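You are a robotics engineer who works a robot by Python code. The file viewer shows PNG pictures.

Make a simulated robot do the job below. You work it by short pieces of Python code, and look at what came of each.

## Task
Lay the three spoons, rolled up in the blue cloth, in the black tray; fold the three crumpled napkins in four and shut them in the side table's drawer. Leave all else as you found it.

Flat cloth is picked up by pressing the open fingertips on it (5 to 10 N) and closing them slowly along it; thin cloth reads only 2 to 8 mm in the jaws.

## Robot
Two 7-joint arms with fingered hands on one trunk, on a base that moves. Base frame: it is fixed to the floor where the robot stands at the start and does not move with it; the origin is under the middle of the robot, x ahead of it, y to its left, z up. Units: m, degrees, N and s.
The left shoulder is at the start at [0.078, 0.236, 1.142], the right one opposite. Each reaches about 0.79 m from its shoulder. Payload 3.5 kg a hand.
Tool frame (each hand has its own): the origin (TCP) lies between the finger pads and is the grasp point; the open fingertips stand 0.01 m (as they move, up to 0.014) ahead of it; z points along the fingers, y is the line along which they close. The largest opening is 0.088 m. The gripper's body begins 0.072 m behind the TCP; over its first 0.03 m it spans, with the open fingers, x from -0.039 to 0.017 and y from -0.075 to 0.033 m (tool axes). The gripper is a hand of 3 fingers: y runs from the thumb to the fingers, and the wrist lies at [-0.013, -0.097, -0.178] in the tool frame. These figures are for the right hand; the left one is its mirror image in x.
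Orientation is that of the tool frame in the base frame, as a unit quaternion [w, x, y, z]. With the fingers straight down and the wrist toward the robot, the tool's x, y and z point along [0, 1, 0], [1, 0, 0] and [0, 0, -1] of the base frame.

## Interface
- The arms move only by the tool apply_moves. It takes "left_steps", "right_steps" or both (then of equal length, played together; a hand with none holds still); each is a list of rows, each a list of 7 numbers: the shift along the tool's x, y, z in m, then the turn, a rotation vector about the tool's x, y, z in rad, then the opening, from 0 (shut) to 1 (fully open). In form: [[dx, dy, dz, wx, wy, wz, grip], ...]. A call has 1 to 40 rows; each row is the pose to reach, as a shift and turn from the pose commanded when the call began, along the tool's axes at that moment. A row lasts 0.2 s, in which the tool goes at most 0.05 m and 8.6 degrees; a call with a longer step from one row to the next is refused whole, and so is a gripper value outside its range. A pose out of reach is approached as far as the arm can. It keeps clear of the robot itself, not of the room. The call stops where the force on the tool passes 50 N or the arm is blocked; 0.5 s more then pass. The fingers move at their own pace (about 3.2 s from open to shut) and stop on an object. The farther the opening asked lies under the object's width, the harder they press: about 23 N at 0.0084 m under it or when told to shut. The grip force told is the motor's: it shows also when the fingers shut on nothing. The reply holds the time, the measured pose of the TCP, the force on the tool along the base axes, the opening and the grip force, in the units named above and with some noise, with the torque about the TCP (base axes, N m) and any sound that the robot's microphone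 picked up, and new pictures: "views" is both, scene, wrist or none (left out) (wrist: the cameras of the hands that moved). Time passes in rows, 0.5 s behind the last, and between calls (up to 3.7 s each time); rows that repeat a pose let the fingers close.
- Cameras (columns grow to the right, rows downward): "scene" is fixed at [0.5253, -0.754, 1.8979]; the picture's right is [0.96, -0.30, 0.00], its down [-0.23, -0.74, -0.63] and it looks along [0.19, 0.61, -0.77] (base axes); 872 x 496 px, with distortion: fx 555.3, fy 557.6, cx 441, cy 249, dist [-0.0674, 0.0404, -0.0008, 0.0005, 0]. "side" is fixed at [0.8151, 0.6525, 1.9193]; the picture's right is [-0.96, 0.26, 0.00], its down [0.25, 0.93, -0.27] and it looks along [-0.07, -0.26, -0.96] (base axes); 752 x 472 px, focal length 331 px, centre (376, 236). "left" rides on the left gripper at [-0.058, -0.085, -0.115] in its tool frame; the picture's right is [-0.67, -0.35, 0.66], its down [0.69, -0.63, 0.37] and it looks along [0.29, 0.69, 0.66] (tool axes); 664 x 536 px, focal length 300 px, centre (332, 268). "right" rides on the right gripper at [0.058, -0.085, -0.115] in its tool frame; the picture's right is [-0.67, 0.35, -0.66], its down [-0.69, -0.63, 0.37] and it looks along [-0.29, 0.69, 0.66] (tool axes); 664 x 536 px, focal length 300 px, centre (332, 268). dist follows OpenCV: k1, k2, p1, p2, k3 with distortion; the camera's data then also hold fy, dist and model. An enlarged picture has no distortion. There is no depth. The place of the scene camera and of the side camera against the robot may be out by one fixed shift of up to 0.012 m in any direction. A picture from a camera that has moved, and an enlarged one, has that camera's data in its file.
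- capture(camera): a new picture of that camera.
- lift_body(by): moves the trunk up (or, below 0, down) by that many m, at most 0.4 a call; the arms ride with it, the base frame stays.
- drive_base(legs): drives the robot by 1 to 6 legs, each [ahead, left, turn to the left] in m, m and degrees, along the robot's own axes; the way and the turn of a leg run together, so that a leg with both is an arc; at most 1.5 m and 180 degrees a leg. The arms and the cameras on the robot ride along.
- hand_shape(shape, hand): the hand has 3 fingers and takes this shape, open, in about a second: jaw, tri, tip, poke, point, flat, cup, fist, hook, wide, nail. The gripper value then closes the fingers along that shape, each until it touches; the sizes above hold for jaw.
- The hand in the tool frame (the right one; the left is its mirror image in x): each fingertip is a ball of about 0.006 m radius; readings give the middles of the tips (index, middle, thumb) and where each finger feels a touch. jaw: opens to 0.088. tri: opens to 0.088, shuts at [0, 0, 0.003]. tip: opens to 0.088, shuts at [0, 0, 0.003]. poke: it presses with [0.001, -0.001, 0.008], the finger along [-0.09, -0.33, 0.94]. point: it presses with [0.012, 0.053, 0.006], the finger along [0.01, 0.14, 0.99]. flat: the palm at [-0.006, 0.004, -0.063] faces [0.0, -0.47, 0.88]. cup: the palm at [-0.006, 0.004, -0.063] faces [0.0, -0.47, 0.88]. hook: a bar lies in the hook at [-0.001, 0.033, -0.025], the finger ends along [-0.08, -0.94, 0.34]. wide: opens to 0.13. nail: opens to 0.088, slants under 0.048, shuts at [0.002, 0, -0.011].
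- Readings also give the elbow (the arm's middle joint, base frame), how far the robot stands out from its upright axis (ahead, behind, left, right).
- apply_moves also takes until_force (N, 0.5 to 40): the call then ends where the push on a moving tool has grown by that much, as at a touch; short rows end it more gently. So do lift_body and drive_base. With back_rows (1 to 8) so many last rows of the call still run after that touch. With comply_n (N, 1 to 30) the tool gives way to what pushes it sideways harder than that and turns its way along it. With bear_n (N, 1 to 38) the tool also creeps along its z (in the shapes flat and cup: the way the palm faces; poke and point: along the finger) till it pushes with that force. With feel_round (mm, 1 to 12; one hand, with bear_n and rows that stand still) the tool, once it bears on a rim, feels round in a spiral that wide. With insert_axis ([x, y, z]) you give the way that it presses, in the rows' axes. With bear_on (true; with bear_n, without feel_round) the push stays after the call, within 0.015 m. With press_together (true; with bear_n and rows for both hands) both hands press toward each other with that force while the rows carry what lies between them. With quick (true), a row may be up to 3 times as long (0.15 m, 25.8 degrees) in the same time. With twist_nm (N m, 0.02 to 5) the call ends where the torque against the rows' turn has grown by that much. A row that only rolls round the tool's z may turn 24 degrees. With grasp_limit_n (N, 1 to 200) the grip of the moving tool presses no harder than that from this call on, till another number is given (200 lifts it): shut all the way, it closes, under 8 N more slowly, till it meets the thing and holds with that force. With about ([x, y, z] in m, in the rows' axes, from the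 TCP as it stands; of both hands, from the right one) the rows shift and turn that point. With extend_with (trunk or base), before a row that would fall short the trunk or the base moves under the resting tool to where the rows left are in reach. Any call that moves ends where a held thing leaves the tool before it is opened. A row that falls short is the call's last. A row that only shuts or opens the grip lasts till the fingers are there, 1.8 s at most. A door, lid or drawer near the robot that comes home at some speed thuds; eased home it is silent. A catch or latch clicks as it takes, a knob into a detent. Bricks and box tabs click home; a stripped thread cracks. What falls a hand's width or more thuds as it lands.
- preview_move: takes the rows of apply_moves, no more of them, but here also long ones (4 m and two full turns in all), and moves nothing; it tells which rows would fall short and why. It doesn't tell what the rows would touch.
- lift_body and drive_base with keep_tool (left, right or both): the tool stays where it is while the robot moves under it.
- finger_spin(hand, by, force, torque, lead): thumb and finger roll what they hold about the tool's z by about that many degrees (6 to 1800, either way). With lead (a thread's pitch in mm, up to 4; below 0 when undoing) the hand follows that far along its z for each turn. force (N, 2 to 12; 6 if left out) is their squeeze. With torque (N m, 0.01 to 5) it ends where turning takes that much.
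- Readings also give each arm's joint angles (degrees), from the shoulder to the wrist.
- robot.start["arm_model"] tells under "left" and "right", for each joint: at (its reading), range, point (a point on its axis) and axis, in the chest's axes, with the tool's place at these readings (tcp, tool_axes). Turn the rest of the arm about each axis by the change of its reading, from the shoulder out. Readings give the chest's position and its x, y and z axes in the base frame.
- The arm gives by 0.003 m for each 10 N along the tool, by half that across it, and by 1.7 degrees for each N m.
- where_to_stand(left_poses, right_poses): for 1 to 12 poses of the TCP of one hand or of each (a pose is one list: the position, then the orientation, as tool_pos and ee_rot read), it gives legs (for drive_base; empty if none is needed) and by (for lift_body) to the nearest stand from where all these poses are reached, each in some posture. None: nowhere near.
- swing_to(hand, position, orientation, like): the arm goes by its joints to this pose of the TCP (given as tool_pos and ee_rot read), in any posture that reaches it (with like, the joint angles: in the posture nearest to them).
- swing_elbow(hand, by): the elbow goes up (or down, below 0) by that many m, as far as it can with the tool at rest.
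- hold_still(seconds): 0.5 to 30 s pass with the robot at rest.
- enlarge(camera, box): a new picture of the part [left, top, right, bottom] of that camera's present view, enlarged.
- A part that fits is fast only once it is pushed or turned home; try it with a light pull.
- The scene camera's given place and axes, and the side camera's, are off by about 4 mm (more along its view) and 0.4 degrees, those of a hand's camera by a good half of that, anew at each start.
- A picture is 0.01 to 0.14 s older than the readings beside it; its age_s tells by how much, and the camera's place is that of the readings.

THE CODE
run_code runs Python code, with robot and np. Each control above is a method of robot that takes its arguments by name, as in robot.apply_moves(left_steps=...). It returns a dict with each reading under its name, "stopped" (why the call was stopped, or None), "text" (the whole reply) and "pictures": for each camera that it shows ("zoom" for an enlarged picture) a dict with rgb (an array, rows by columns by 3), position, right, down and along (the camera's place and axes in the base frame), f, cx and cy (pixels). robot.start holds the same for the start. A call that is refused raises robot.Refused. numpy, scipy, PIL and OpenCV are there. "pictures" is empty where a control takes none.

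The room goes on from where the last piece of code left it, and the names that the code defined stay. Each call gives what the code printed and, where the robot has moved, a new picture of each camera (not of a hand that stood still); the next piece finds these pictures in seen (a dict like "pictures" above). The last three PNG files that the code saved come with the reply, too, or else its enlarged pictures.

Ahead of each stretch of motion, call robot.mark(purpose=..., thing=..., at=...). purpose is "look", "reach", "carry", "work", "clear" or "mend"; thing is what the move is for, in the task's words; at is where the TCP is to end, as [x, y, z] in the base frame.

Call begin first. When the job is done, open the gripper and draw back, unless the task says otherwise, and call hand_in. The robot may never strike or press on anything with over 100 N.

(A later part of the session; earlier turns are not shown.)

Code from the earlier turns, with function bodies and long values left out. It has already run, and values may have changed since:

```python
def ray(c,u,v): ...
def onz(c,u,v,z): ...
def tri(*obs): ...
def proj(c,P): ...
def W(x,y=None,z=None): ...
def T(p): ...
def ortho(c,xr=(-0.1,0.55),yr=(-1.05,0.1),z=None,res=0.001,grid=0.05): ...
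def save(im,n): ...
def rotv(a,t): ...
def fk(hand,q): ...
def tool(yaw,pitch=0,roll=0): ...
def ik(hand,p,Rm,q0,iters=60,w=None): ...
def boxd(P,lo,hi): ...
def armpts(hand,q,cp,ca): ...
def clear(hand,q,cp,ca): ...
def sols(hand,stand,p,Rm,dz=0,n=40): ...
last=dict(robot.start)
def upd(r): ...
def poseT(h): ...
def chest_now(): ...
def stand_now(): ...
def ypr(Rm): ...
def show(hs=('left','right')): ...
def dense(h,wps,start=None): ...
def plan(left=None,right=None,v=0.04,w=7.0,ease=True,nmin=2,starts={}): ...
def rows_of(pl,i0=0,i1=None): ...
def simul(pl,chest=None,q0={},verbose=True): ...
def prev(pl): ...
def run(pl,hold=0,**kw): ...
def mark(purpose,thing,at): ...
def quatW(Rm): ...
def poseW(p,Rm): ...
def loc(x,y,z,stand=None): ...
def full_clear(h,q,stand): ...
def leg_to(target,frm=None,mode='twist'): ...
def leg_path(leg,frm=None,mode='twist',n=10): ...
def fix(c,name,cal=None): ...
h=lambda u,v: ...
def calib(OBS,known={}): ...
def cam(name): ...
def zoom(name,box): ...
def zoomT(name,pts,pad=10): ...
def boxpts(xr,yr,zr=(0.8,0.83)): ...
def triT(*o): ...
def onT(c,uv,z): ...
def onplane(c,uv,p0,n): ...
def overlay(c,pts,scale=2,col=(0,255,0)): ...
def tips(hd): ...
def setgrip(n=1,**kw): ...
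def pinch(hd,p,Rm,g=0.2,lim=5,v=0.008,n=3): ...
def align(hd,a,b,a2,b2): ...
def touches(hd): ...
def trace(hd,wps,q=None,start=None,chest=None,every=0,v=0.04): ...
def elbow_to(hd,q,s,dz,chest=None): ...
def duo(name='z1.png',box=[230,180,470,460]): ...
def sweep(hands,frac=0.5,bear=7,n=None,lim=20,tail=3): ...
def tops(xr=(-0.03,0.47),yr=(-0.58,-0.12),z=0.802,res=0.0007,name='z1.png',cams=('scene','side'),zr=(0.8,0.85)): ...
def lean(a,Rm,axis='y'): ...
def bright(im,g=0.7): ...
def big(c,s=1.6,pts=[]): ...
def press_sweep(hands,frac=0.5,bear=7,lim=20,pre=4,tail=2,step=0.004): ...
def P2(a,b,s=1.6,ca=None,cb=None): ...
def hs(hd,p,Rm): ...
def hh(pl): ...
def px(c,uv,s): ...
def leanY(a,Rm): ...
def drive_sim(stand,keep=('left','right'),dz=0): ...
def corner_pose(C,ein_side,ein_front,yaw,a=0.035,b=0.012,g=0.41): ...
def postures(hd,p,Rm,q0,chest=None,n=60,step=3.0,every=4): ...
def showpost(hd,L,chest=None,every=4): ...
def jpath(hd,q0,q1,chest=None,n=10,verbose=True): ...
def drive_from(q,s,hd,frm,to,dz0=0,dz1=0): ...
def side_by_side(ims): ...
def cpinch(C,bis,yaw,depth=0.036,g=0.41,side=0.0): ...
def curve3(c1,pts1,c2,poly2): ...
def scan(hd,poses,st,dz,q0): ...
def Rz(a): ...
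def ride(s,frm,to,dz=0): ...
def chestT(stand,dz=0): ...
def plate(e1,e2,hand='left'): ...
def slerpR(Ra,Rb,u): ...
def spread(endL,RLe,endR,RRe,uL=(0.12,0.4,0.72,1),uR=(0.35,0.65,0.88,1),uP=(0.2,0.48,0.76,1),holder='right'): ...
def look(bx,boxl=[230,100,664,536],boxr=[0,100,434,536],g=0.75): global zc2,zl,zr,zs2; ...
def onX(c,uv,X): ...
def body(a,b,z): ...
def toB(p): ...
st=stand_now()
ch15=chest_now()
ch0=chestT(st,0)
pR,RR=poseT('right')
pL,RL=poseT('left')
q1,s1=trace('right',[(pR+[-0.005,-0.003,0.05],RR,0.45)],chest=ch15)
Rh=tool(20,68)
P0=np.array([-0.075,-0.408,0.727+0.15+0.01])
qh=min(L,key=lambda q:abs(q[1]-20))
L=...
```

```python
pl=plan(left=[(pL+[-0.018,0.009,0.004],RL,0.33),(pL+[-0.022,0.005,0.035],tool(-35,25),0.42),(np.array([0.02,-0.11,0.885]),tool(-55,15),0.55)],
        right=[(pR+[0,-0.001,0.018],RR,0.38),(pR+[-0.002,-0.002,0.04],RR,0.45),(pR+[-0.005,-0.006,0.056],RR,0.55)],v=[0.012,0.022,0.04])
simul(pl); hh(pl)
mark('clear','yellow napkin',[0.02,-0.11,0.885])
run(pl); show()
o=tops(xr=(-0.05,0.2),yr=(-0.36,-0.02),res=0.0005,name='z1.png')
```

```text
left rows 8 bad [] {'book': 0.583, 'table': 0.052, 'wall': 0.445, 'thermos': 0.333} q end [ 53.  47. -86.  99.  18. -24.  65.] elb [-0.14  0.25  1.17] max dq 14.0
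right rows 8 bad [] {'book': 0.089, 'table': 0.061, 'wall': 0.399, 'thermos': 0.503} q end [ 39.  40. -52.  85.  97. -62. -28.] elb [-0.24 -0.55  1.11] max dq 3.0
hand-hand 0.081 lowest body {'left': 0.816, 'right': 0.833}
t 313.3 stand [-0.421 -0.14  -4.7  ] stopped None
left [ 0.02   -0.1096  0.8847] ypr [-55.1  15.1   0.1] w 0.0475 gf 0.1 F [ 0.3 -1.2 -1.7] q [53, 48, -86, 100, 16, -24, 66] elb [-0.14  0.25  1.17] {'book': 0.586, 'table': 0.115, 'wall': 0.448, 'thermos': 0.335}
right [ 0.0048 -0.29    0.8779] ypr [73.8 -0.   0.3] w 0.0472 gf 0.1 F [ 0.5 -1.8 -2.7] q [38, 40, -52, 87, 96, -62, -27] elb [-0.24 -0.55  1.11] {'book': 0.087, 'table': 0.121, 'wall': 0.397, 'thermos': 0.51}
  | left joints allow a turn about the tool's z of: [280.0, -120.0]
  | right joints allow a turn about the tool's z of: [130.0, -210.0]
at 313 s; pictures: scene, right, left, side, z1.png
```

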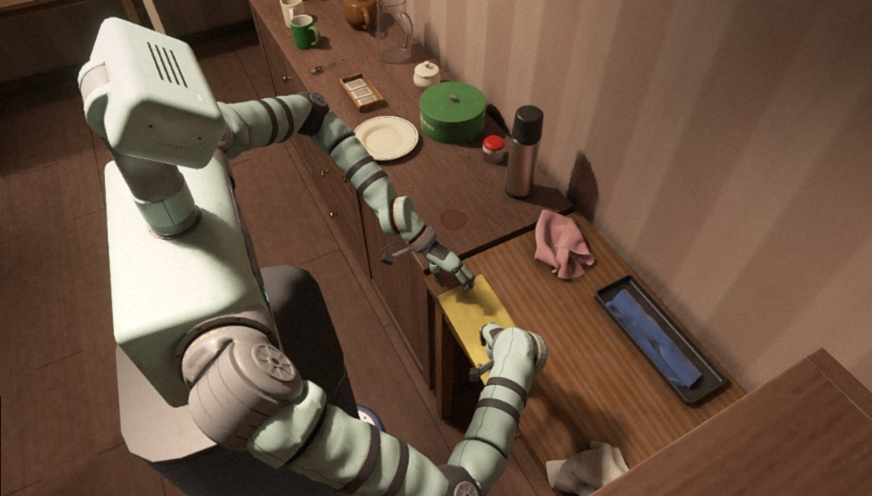

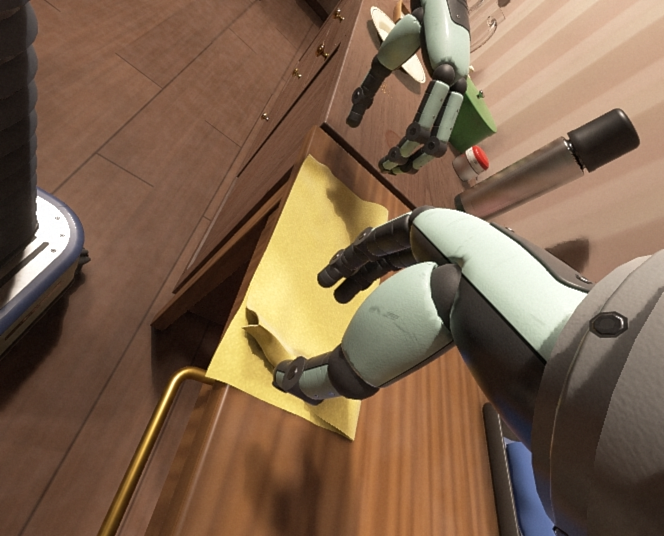

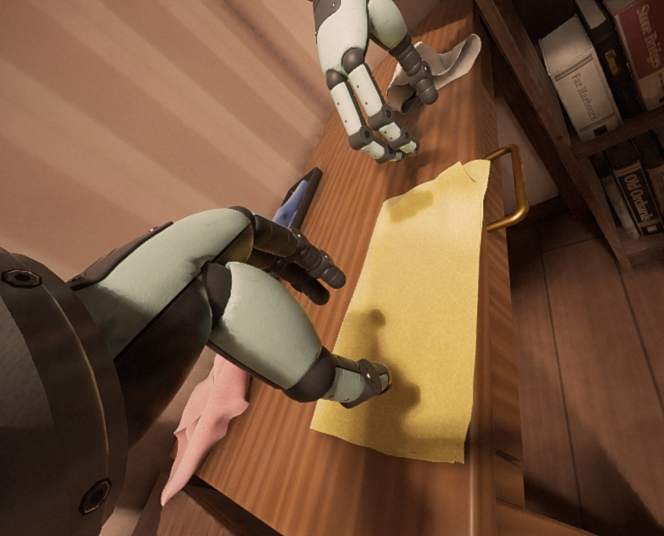

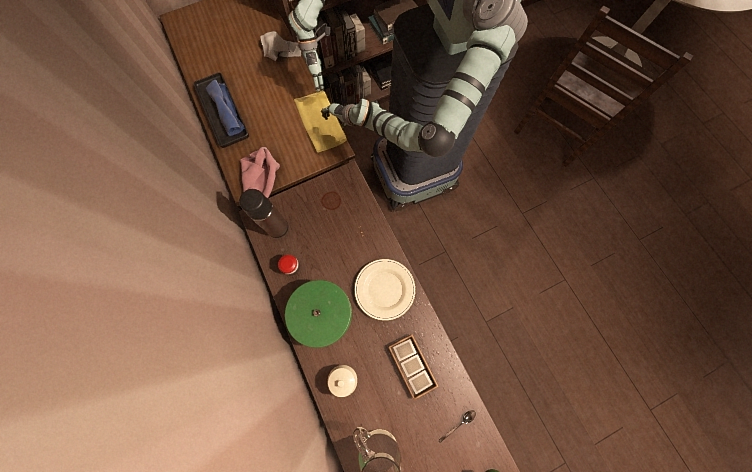

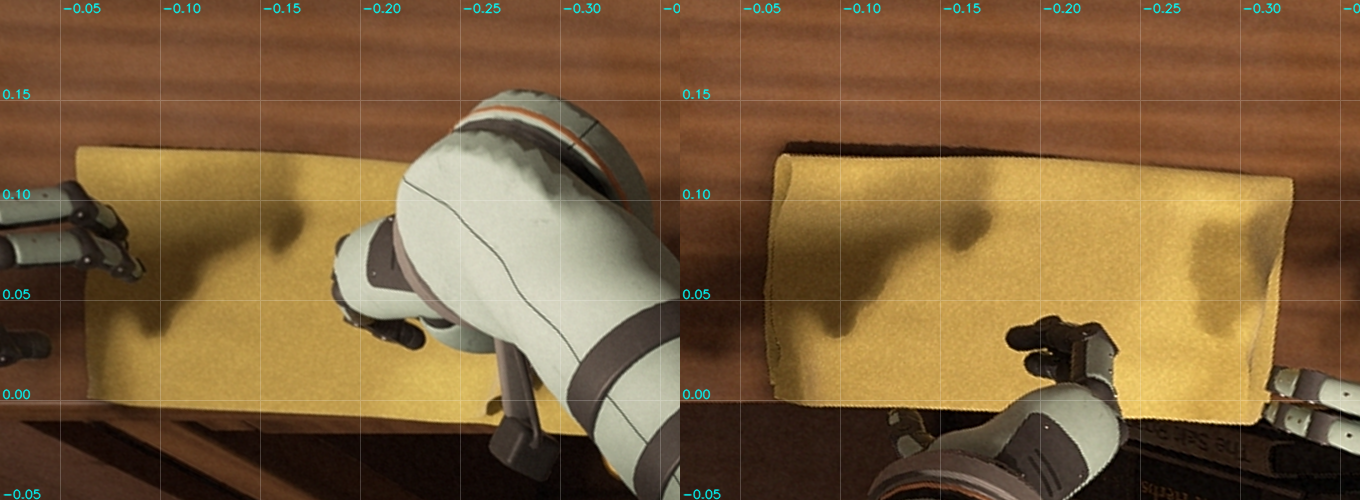

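```python
Rh=tool(20,68); P0=np.array([-0.068,-0.405,0.882])
L=postures('right',P0,Rh,qh,chest=ch15); qh=min(L,key=lambda q:abs(q[1]-20))
jpath('right',last['right_joint angles'],qh,ch15,verbose=False)
pw=poseW(P0,Rh)
mark('reach',"side table's drawer",P0)
upd(robot.swing_to(hand='right',position=pw[:3],orientation=pw[3:],like=[float(x) for x in qh])); show()
```

```text
{'book': 0.087, 'table': 0.07, 'wall': 0.397, 'thermos': 0.507} low 0.809
t 315.7 stand [-0.421 -0.14  -4.7  ] stopped None
left [ 0.0195 -0.1101  0.884 ] ypr [-55.1  15.1   0.1] w 0.0475 gf 0.0 F [-1.8 -1.4 -2.7] q [53, 47, -86, 99, 16, -24, 66] elb [-0.14  0.25  1.17] {'book': 0.585, 'table': 0.115, 'wall': 0.448, 'thermos': 0.335}
right [-0.0681 -0.405   0.8817] ypr [20.5 67.8 -0.5] w 0.0472 gf 0.0 F [-1.5 -2.7  0.6] q [-15, 20, -11, 84, -24, 53, 13] elb [-0.5  -0.47  1.01] {'book': 0.155, 'table': 0.138, 'wall': 0.465, 'thermos': 0.701}
at 316 s; pictures: scene, right, side
```

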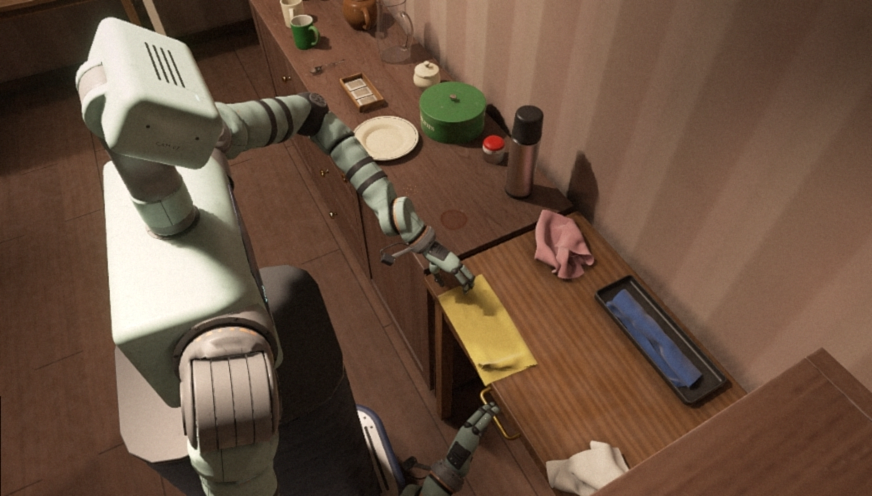

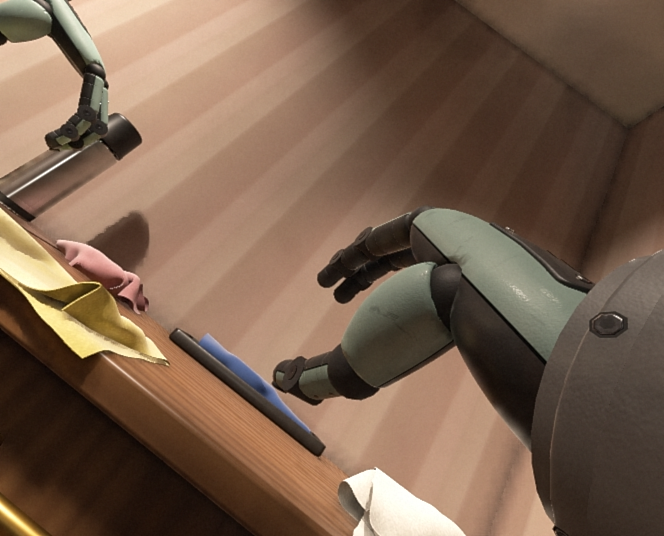

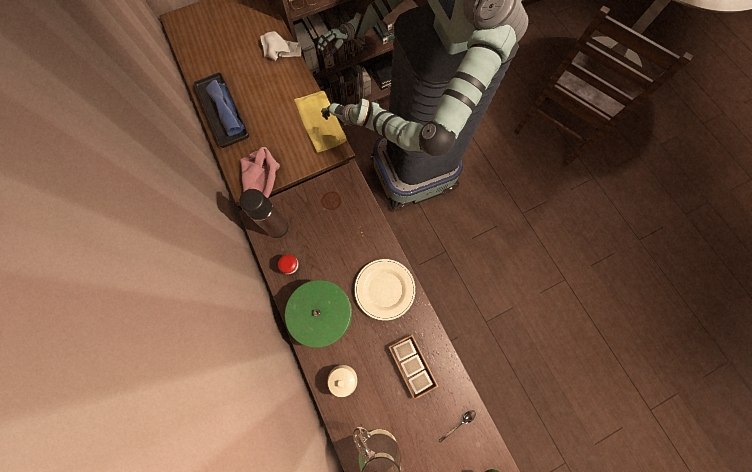

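```python
mark('reach',"side table's drawer",P0-[0,0,0.15])
upd(robot.lift_body(by=-0.15,keep_tool='left')); show()
print([l for l in last['text'].split('\n') if l.startswith(('trunk','stands','chest','robot x'))])
cr=cam('right'); sc=zoomT('scene',boxpts((-0.1,0.03),(-0.45,-0.27),(0.7,0.8)))
hp=[(-0.014,y,0.726) for y in (-0.31,-0.36,-0.385,-0.405)]
save(side_by_side([bright(overlay(cr,hp+tips('right'),1),0.7),bright(overlay(sc,hp+tips('right'),1),0.7)]),'z1.png')
```

```text
t 318.6 stand [-0.421 -0.14  -4.7  ] stopped None
left [ 0.0197 -0.1096  0.8858] ypr [-55.1  15.3   0.1] w 0.0475 gf 0.1 F [-1.1 -0.8 -1.6] q [77, 65, -85, 129, 38, -41, 72] elb [-0.09  0.28  1.12] {'book': 0.585, 'table': 0.118, 'wall': 0.449, 'thermos': 0.336}
right [-0.0675 -0.4048  0.7333] ypr [20.5 67.9 -0.6] w 0.0472 gf 0.2 F [-1.7 -3.3 -0.5] q [-15, 25, -13, 91, -15, 53, 5] elb [-0.49 -0.49  0.87] {'book': 0.142, 'table': 0.119, 'wall': 0.452, 'thermos': 0.702}
['trunk travel left (down, up): [-0.212, 0.242]', 'robot x, y, heading: [0.3313, -0.197, 6.3]', 'stands out: [0.48, 0.25, 0.52, 0.43]', 'chest position: [0.3463, -0.1932, 1.1344]', 'chest axes: [[0.9816, 0.1079, -0.1575], [-0.1093, 0.994, 0.0001], [0.1566, 0.0171, 0.9875]]']
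at 319 s; pictures: scene, right, side, z1.png
```

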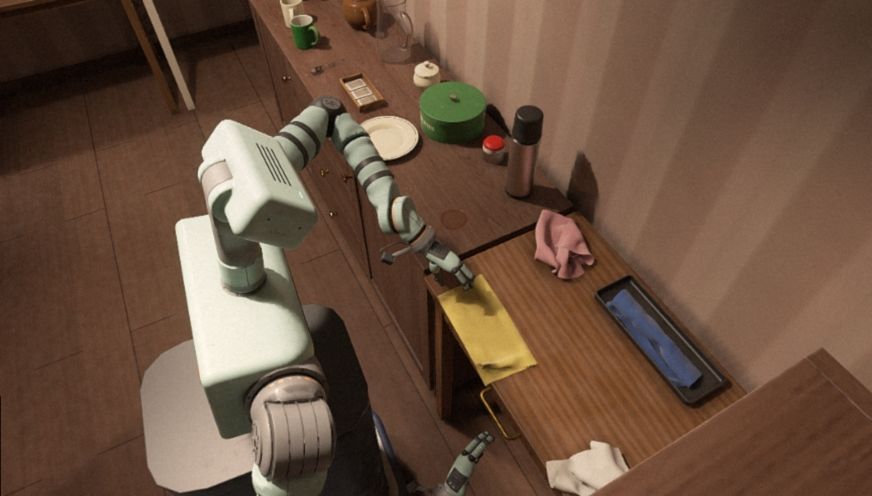

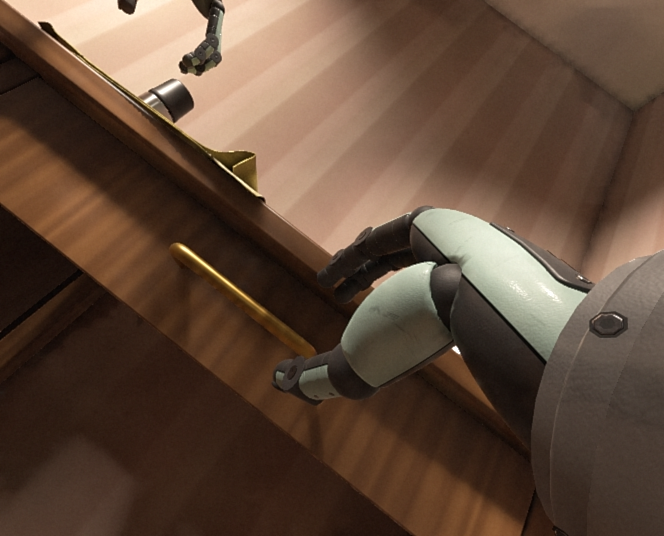

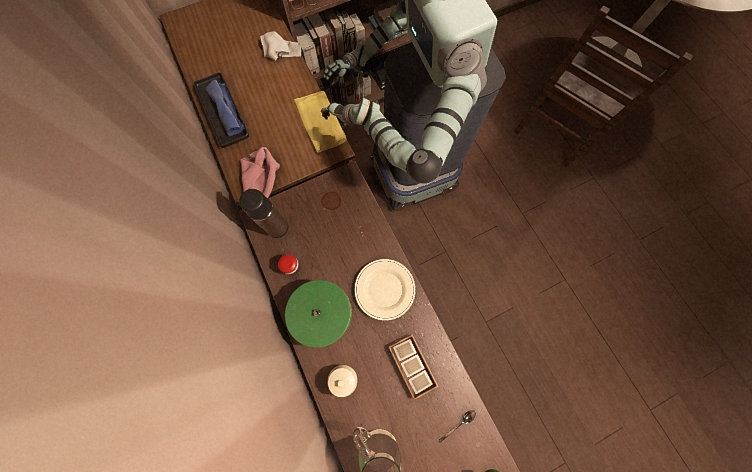

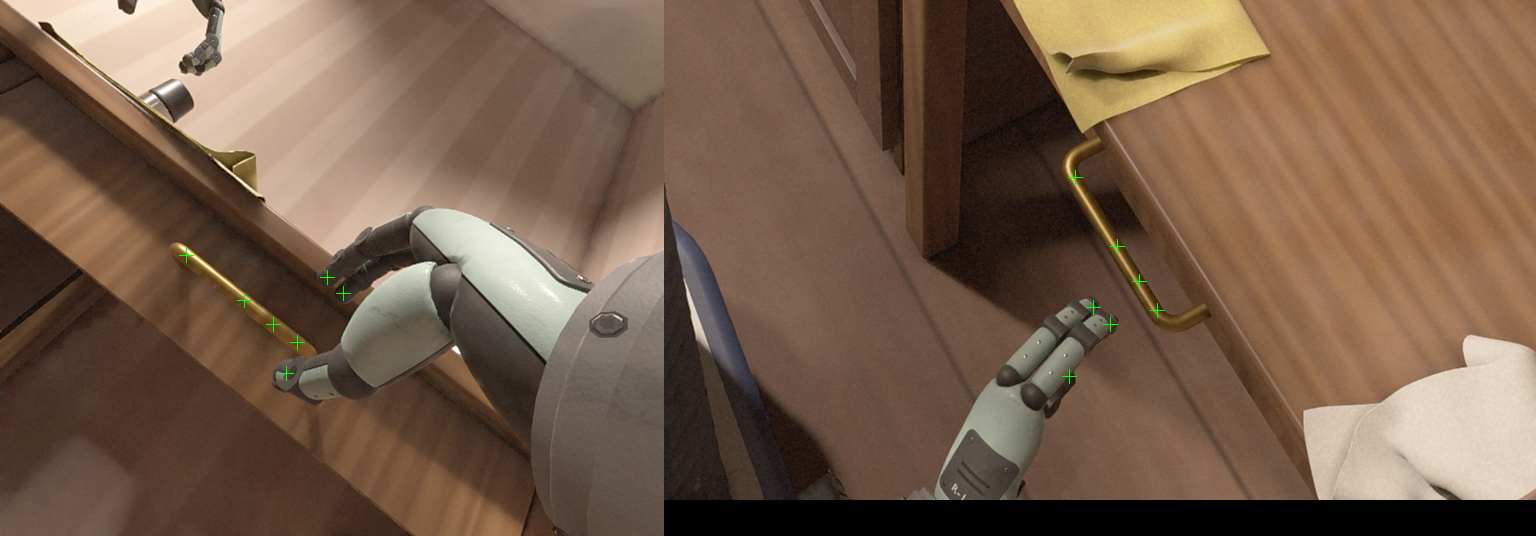

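```python
print([onX(cr,uv,0.021).round(3) for uv in [(0,205),(200,345),(470,536),(525,520),(555,445),(40,82),(0,115)]])
Rh=tool(20,78); PH=np.array([-0.005,-0.378,0.7255])
pl=plan(right=[(PH-Rh[:,2]*0.035,Rh,0.38),(PH,Rh,0.35)],left=[(np.array([0.045,-0.16,0.88]),tool(-78,6),0.55),(np.array([0.059,-0.19,0.86]),tool(-92,0),0.55)],v=[0.025,0.025])
simul(pl); hh(pl)
```

```text
[array([ 0.021, -0.174,  0.677]), array([ 0.021, -0.352,  0.687]), array([ 0.021, -0.59 ,  0.7  ]), array([ 0.021, -0.626,  0.733]), array([ 0.021, -0.632,  0.797]), array([ 0.021, -0.096,  0.769]), array([ 0.021, -0.107,  0.727])]
left rows 8 bad [] {'book': 0.499, 'table': 0.1, 'wall': 0.35, 'thermos': 0.283} q end [ 126.   21. -145.   89.   42.   30.   54.] elb [-0.06  0.02  1.27] max dq 33.0
right rows 8 bad [] {'book': 0.142, 'table': 0.054, 'wall': 0.452, 'thermos': 0.643} q end [  0.  18. -15.  71. -19.  69.  -3.] elb [-0.41 -0.46  0.84] max dq 4.0
hand-hand 0.178 lowest body {'left': 0.871, 'right': 0.618}
at 319 s; pictures: none, as the robot has not moved
```

```python
ch=chest_now()
def allpost(hd,p,Rm,chest=None,seeds=40,every=10):
    cp,ca=chest or chest_now(); rng=np.random.default_rng(0); rg=np.array(robot.start['arm_model'][hd]['range']); fams=[]
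    for k in range(seeds):
        q0=rng.uniform(rg[:,0]*0.8,rg[:,1]*0.8); q,ok=ik(hd,ca.T@(np.array(p)-cp),ca.T@Rm,q0,iters=150)
        if not ok or any(np.linalg.norm(np.array(F)-q,axis=1).min()<6 for F in fams): continue
        L=postures(hd,p,Rm,q,chest=(cp,ca),n=120)
        if L: fams.append(L)
    if every:
        for F in fams: print(' family',len(F)); showpost(hd,F,(cp,ca),every=every)
    return fams
F=allpost('left',[0.059,-0.19,0.8125],tool(-92,0),every=12)
print('drawer'); F2=allpost('left',[-0.085,-0.2,0.71],tool(-90,15),every=12)
```

```text
family 109
0 [  46.    8.  -22.   84. -162.  106.  101.] [-0.14  0.08  0.9 ] 0.499 0.053
12 [  51.   18.  -35.   85. -144.   92.  114.] [-0.11  0.12  0.93] 0.499 0.053
24 [  60.   29.  -52.   85. -125.   75.  126.] [-0.08  0.15  0.98] 0.499 0.053
36 [  72.   35.  -71.   86. -106.   57.  134.] [-0.05  0.16  1.04] 0.499 0.053
48 [ 85.  38. -91.  86. -85.  41. 136.] [-0.03  0.15  1.1 ] 0.499 0.053
60 [  97.   36. -107.   86.  -60.   28.  128.] [-0.03  0.12  1.15] 0.499 0.053
72 [ 104.   32. -119.   85.  -32.   21.  111.] [-0.03  0.1   1.18] 0.499 0.053
84 [ 109.   29. -127.   85.   -5.   19.   90.] [-0.03  0.08  1.2 ] 0.499 0.053
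96 [ 114.   25. -135.   85.   22.   21.   68.] [-0.03  0.05  1.21] 0.499 0.053
108 [ 119.   18. -145.   85.   46.   28.   49.] [-0.04  0.02  1.23] 0.499 0.053
 family 139
0 [ 119.   19. -145.   85. -120.  -28. -117.] [-0.04  0.02  1.23] 0.499 0.053
12 [ 114.   25. -135.   85. -148.  -21. -100.] [-0.03  0.05  1.21] 0.499 0.053
24 [ 111.   27. -131.   85. -162.  -20.  -90.] [-0.03  0.07  1.2 ] 0.499 0.053
36 [ 111.   27. -131.   85. -162.  -20.  -90.] [-0.03  0.07  1.2 ] 0.499 0.053
48 [ 111.   27. -131.   85. -162.  -20.  -90.] [-0.03  0.07  1.2 ] 0.499 0.053
60 [ 111.   27. -131.   85. -162.  -20.  -90.] [-0.03  0.07  1.2 ] 0.499 0.053
72 [ 111.   27. -131.   85. -162.  -20.  -90.] [-0.03  0.07  1.2 ] 0.499 0.053
84 [ 111.   27. -131.   85. -162.  -20.  -90.] [-0.03  0.07  1.2 ] 0.499 0.053
96 [ 111.   27. -131.   85. -162.  -20.  -90.] [-0.03  0.07  1.2 ] 0.499 0.053
108 [ 111.   27. -131.   85. -162.  -20.  -90.] [-0.03  0.07  1.2 ] 0.499 0.053
120 [ 111.   27. -131.   85. -162.  -20.  -90.] [-0.03  0.07  1.2 ] 0.499 0.053
132 [ 111.   27. -131.   85. -162.  -20.  -90.] [-0.03  0.07  1.2 ] 0.499 0.053
 family 83
0 [  43.  -21.   12.   84.   63. -132.  -23.] [-0.19 -0.04  0.9 ] 0.499 0.053
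12 [  43.   -3.  -10.   84.   78. -118.  -14.] [-0.16  0.03  0.89] 0.499 0.053
24 [ 49.  15. -30.  85.  88. -97. -11.] [-0.12  0.1   0.92] 0.499 0.053
36 [ 60.  28. -51.  85.  97. -76. -12.] [-0.08  0.15  0.98] 0.499 0.053
48 [ 74.  36. -74.  86. 106. -55. -17.] [-0.05  0.16  1.05] 0.499 0.053
60 [ 88.  37. -95.  86. 120. -37. -26.] [-0.03  0.14  1.11] 0.499 0.053
72 [  99.   35. -111.   86.  141.  -25.  -44.] [-0.03  0.12  1.16] 0.499 0.053
drawer
 family 53
0 [   9.   -1.  -22.  101. -162.   90.   91.] [-0.32  0.08  0.83] 0.502 0.023
12 [  16.   12.  -33.  101. -149.   76.  107.] [-0.28  0.13  0.84] 0.502 0.023
24 [  26.   25.  -48.  102. -137.   58.  125.] [-0.22  0.18  0.86] 0.502 0.023
36 [  39.   34.  -66.  103. -128.   40.  143.] [-0.16  0.21  0.91] 0.502 0.023
48 [  54.   38.  -83.  103. -129.   24.  165.] [-0.11  0.2   0.96] 0.502 0.023
 family 241
0 [  69.   37. -102.  103. -164.   11. -141.] [-0.07  0.18  1.02] 0.502 0.023
12 [  69.   37. -102.  103. -162.   11. -143.] [-0.07  0.18  1.02] 0.502 0.023
24 [  70.   37. -103.  103. -166.   11. -138.] [-0.07  0.18  1.02] 0.502 0.023
36 [  69.   37. -102.  103. -162.   11. -143.] [-0.07  0.18  1.02] 0.502 0.023
48 [  70.   37. -103.  103. -166.   11. -138.] [-0.07  0.18  1.02] 0.502 0.023
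60 [  69.   37. -102.  103. -164.   11. -141.] [-0.07  0.18  1.02] 0.502 0.023
72 [  70.   37. -103.  103. -168.   10. -136.] [-0.06  0.18  1.02] 0.502 0.023
84 [  69.   37. -102.  103. -164.   11. -141.] [-0.07  0.18  1.02] 0.502 0.023
96 [  69.   37. -102.  103. -162.   11. -143.] [-0.07  0.18  1.02] 0.502 0.023
108 [  69.   37. -102.  103. -162.   11. -143.] [-0.07  0.18  1.02] 0.502 0.023
120 [  64.   38.  -95.  103. -141.   15. -170.] [-0.08  0.19  1.  ] 0.502 0.023
132 [  64.   38.  -95.  103. -141.   15. -170.] [-0.08  0.19  1.  ] 0.502 0.023
144 [  62.   38.  -94.  103. -138.   16. -175.] [-0.08  0.19  0.99] 0.502 0.023
156 [  63.   38.  -94.  103. -140.   15. -172.] [-0.08  0.19  0.99] 0.502 0.023
168 [  63.   38.  -94.  103. -140.   15. -172.] [-0.08  0.19  0.99] 0.502 0.023
180 [  64.   38.  -95.  103. -141.   15. -170.] [-0.08  0.19  1.  ] 0.502 0.023
192 [  64.   38.  -95.  103. -141.   15. -170.] [-0.08  0.19  1.  ] 0.502 0.023
204 [  62.   38.  -94.  103. -138.   16. -175.] [-0.08  0.19  0.99] 0.502 0.023
216 [  63.   38.  -94.  103. -140.   15. -172.] [-0.08  0.19  0.99] 0.502 0.023
228 [  63.   38.  -94.  103. -140.   15. -172.] [-0.08  0.19  0.99] 0.502 0.023
240 [  64.   38.  -95.  103. -141.   15. -170.] [-0.08  0.19  1.  ] 0.502 0.023
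 family 135
0 [   4.  -21.   -6.  101.   64. -107.  -46.] [-0.36 -0.01  0.85] 0.502 0.023
12 [ 10.  -0. -22. 101.  71. -89. -35.] [-0.32  0.08  0.83] 0.502 0.023
24 [ 20.  18. -40. 102.  74. -67. -28.] [-0.26  0.16  0.85] 0.502 0.023
36 [ 35.  31. -59. 102.  73. -46. -19.] [-0.18  0.2   0.89] 0.502 0.023
48 [ 51.  38. -80. 103.  66. -27.  -7.] [-0.12  0.21  0.95] 0.502 0.023
60 [ 63.  38. -94. 103.  49. -15.  15.] [-0.08  0.19  0.99] 0.502 0.023
72 [  69.   38. -101.  103.   26.  -11.   40.] [-0.07  0.18  1.01] 0.502 0.023
84 [  73.   37. -106.  103.    2.  -10.   67.] [-0.06  0.17  1.03] 0.502 0.023
96 [  77.   35. -111.  103.  -21.  -11.   94.] [-0.05  0.16  1.04] 0.502 0.023
108 [  82.   33. -118.  102.  -41.  -16.  121.] [-0.04  0.14  1.06] 0.502 0.023
120 [  91.   26. -130.  102.  -52.  -27.  148.] [-0.03  0.09  1.1 ] 0.502 0.023
132 [ 102.   14. -145.  102.  -49.  -45.  170.] [-0.03  0.02  1.13] 0.502 0.023
 family 140
0 [ 102.   14. -145.  101.  107.   45.  -33.] [-0.03  0.02  1.13] 0.502 0.023
12 [  91.   27. -129.  102.  115.   26.  -47.] [-0.03  0.1   1.09] 0.502 0.023
24 [  81.   33. -117.  102.  133.   15.  -69.] [-0.04  0.14  1.06] 0.502 0.023
36 [  76.   35. -110.  103.  156.   11.  -95.] [-0.05  0.16  1.04] 0.502 0.023
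48 [  74.   36. -108.  103.  166.   10. -106.] [-0.05  0.16  1.03] 0.502 0.023
60 [  75.   36. -109.  103.  162.   11. -102.] [-0.05  0.16  1.04] 0.502 0.023
72 [  75.   36. -109.  103.  162.   11. -102.] [-0.05  0.16  1.04] 0.502 0.023
84 [  74.   36. -108.  103.  168.   10. -108.] [-0.06  0.17  1.03] 0.502 0.023
96 [  75.   36. -109.  103.  164.   10. -104.] [-0.05  0.16  1.04] 0.502 0.023
108 [  75.   36. -109.  103.  164.   10. -104.] [-0.05  0.16  1.04] 0.502 0.023
120 [  74.   36. -108.  103.  170.   10. -110.] [-0.06  0.17  1.03] 0.502 0.023
132 [  74.   36. -108.  103.  166.   10. -106.] [-0.05  0.16  1.03] 0.502 0.023
at 319 s; pictures: none, as the robot has not moved
```

```python
pl=plan(right=[(PH-Rh[:,2]*0.035,Rh,0.38),(PH,Rh,0.35)],v=[0.025,0.015])
mark('reach',"side table's drawer",PH)
run(pl); show(('right',))
cr=zoom('right',[150,150,480,420]); sc=zoomT('scene',boxpts((-0.1,0.03),(-0.45,-0.27),(0.7,0.8)))
save(side_by_side([bright(overlay(cr,hp+tips('right'),1),0.7),bright(overlay(sc,hp+tips('right'),1),0.7)]),'z1.png')
```

```text
t 320.2 stand [-0.421 -0.14  -4.7  ] stopped None
right [-0.006  -0.3781  0.7249] ypr [18.5 78.   1.3] w 0.032 gf 0.0 F [-2.2 -2.3  1.2] q [-1, 18, -15, 72, -19, 68, -3] elb [-0.42 -0.46  0.84] {'book': 0.172, 'table': 0.057, 'wall': 0.482, 'thermos': 0.644}
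  | right joints allow a turn about the tool's z of: [80.0, -130.0]
at 320 s; pictures: scene, right, side, z1.png
```

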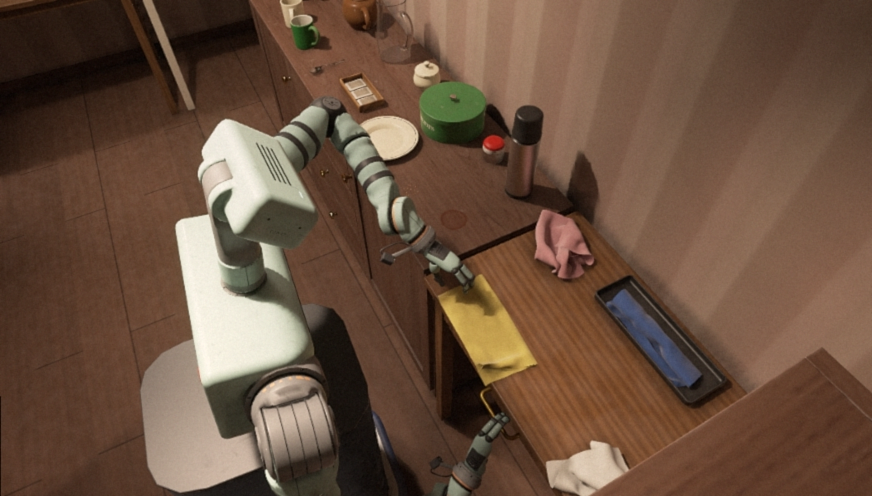

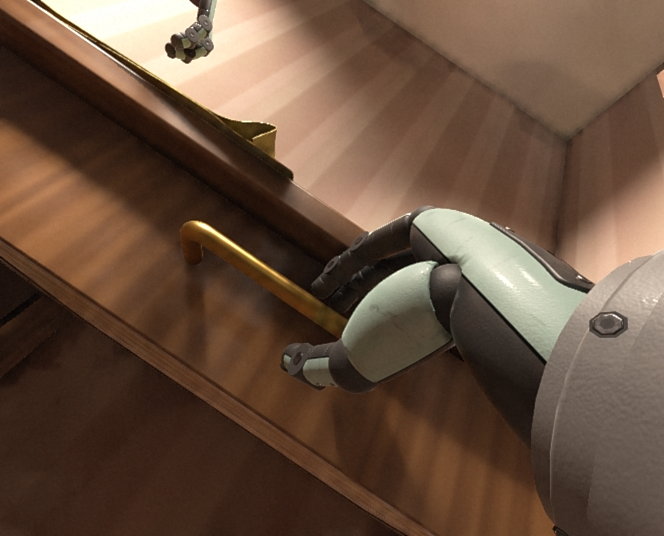

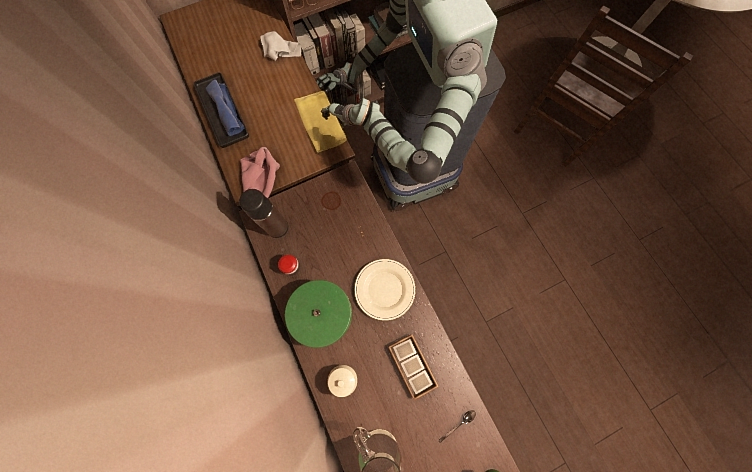

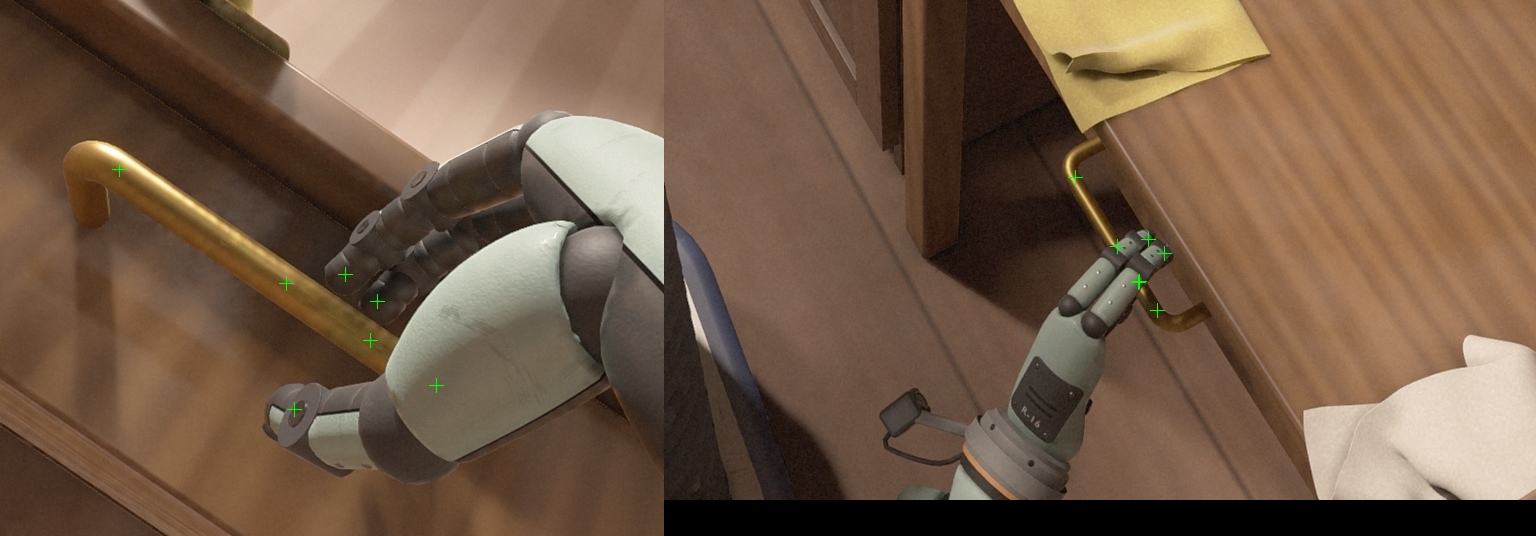

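```python
mark('work',"side table's drawer",PH+[-0.2,0,0])
setgrip(1,right=0,grasp_limit_n=25); show(('right',))
p,Rm=poseT('right')
pl=plan(right=[(p+[-0.10,0,0],Rm,0)],v=0.012)
run(pl,comply_n=10); show(('right',))
```

```text
t 322.6 stand [-0.421 -0.14  -4.7  ] stopped None
right [-0.0036 -0.3776  0.7237] ypr [18.1 78.   1.9] w 0.0004 gf 23.0 F [ 3.7 -1.7  1.6] q [0, 18, -15, 72, -19, 68, -3] elb [-0.42 -0.46  0.84] {'book': 0.173, 'table': 0.054, 'wall': 0.483, 'thermos': 0.642}
  | right_touch: [[0.0068, 0.004, -0.0034], -, [-0.0004, -0.0034, -0.0047]]
  | right joints allow a turn about the tool's z of: [80.0, -130.0]
t 325.0 stand [-0.421 -0.14  -4.7  ] stopped None
right [-0.1021 -0.3777  0.7235] ypr [17.5 78.   2.4] w 0.0004 gf 22.6 F [ 9.4 -2.5  0.1] q [-15, 20, -16, 82, -21, 74, -7] elb [-0.5  -0.47  0.86] {'book': 0.171, 'table': 0.153, 'wall': 0.481, 'thermos': 0.708}
  | right_touch: [[0.0052, 0.0051, -0.0033], -, [0.0004, -0.0032, -0.0047]]
  | right joints allow a turn about the tool's z of: [60.0, -130.0]
at 325 s; pictures: scene, right, side
```

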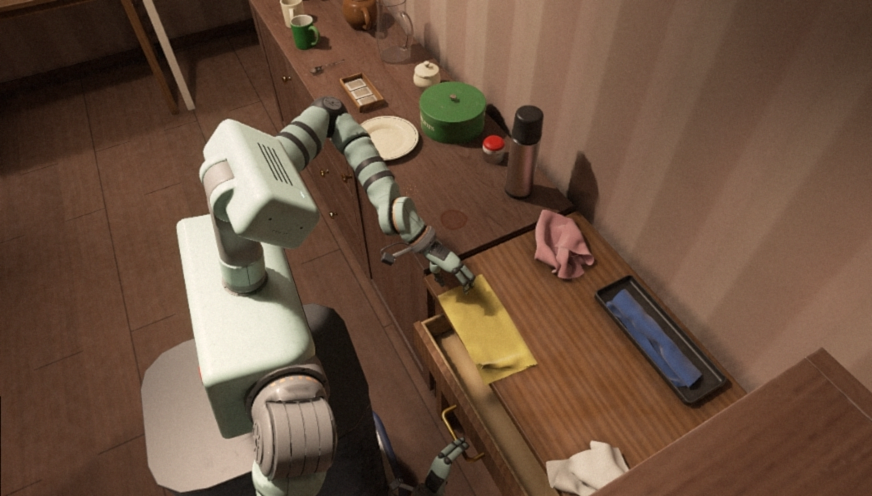

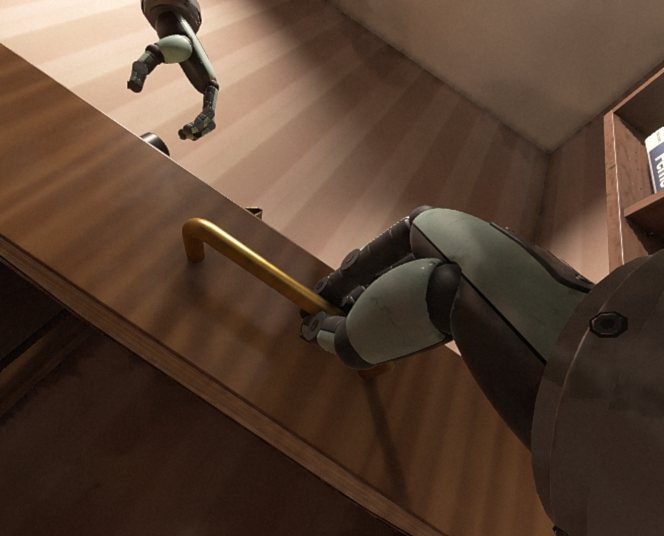

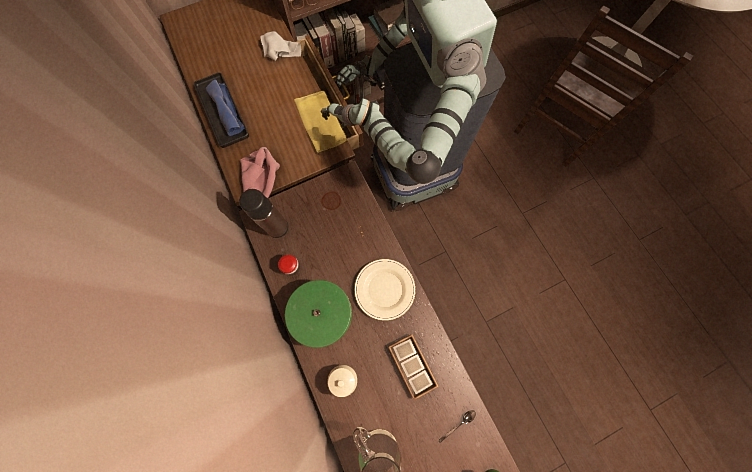

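```python
a=zoom('scene',[280,280,660,496]); b=zoom('side',[270,10,500,170])
save(side_by_side([bright(a['rgb'],0.55),bright(b['rgb'],0.55)]),'z1.png')
```

```text
at 325 s; pictures: z1.png
```

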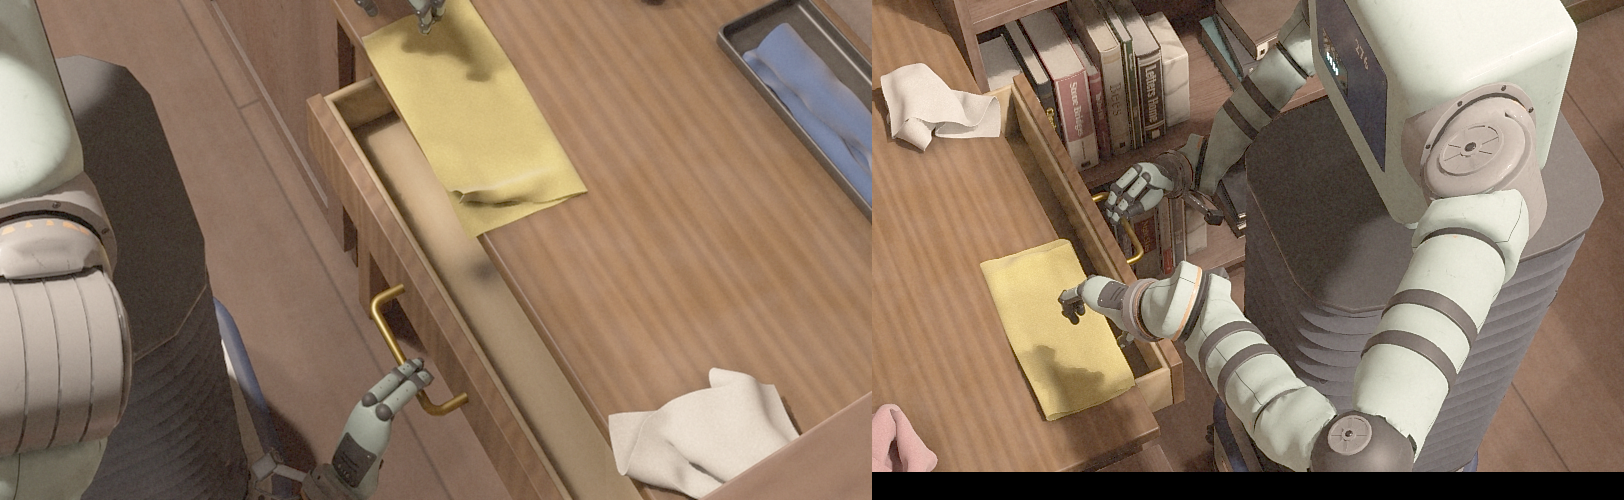

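```python
print('face top left front',triT((a,307,99),(b,1184-872,365)))
print('face top left back',triT((a,321,94),(b,1170-872,368)))
print('inner top left corner',triT((a,337,102),(b,1162-872,366)))
for uv in [(1014,77),(1027,73),(1010,88),(1004,137),(988,92)]: print(uv,onT(b,(uv[0]-872,uv[1]),0.77).round(3),onT(b,(uv[0]-872,uv[1]),0.69).round(3))
for uv in [(352,132),(392,112)]: print(uv,[onT(a,uv,z).round(3) for z in (0.69,0.70,0.71)])
for z in (0.84,0.86,0.88):
    print(z,'scene',[toB(onT(a,uv,z))[:2].tolist() for uv in [(95,55),(130,65),(157,100),(205,245),(203,290),(170,340)]])
    print(z,'side ',[toB(onT(b,(u-872,v),z))[:2].tolist() for u,v in [(1352,318),(1310,308),(1283,280),(1243,185),(1248,138),(1283,108)]])
```

```text
face top left front (array([-0.0757, -0.085 ,  0.7688]), [0.001, 0.001])
face top left back (array([-0.0585, -0.0878,  0.7698]), [0.0009, 0.0009])
inner top left corner (array([-0.0491, -0.1001,  0.7637]), [0.0018, 0.0018])
(1014, 77) [-0.062 -0.629  0.77 ] [-0.08  -0.714  0.69 ]
(1027, 73) [-0.082 -0.627  0.77 ] [-0.102 -0.713  0.69 ]
(1010, 88) [-0.048 -0.613  0.77 ] [-0.066 -0.697  0.69 ]
(1004, 137) [-0.006 -0.535  0.77 ] [-0.021 -0.615  0.69 ]
(988, 92) [-0.017 -0.62   0.77 ] [-0.032 -0.705  0.69 ]
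(352, 132) [array([-0.031, -0.102,  0.69 ]), array([-0.034, -0.107,  0.7  ]), array([-0.036, -0.112,  0.71 ])]
(392, 112) [array([ 0.02 , -0.101,  0.69 ]), array([ 0.017, -0.106,  0.7  ]), array([ 0.014, -0.111,  0.71 ])]
0.84 scene [[0.15, 0.174], [0.179, 0.148], [0.192, 0.099], [0.186, -0.065], [0.17, -0.105], [0.13, -0.136]]
0.84 side  [[0.129, 0.142], [0.173, 0.109], [0.189, 0.057], [0.182, -0.099], [0.147, -0.167], [0.083, -0.196]]
0.86 scene [[0.15, 0.16], [0.178, 0.135], [0.191, 0.086], [0.184, -0.075], [0.169, -0.114], [0.13, -0.144]]
0.86 side  [[0.137, 0.154], [0.181, 0.121], [0.196, 0.071], [0.189, -0.082], [0.155, -0.15], [0.092, -0.178]]
0.88 scene [[0.149, 0.146], [0.177, 0.121], [0.189, 0.073], [0.183, -0.084], [0.168, -0.122], [0.129, -0.153]]
0.88 side  [[0.146, 0.166], [0.188, 0.134], [0.203, 0.085], [0.196, -0.066], [0.163, -0.132], [0.101, -0.16]]
at 325 s; pictures: none, as the robot has not moved
```

```python
p,Rm=poseT('right')
pl=plan(right=[(p+[-0.114,0,0],Rm,0)],v=0.014); simul(pl)
run(pl,comply_n=10); show(('right',))
a=zoom('scene',[240,280,620,496]); b=zoom('side',[270,10,500,170])
save(side_by_side([bright(a['rgb'],0.55),bright(b['rgb'],0.55)]),'z1.png')
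```

```text
right rows 10 bad [] {'book': 0.171, 'table': 0.151, 'wall': 0.481, 'thermos': 0.708} q end [-29.  22. -17.  84. -27.  88. -15.] elb [-0.57 -0.46  0.9 ] max dq 2.0
t 327.4 stand [-0.421 -0.14  -4.7  ] stopped None
right [-0.216  -0.3782  0.7234] ypr [17.7 78.   2.2] w 0.0004 gf 23.4 F [ 9.2 -3.9  1. ] q [-30, 22, -18, 85, -27, 88, -15] elb [-0.57 -0.46  0.9 ] {'book': 0.174, 'table': 0.267, 'wall': 0.484, 'thermos': 0.792}
  | right_touch: [[0.0058, 0.0044, -0.0029], -, [-0.0003, -0.003, -0.0054]]
  | right joints allow a turn about the tool's z of: [120.0, -140.0]
at 327 s; pictures: scene, right, side, z1.png
```

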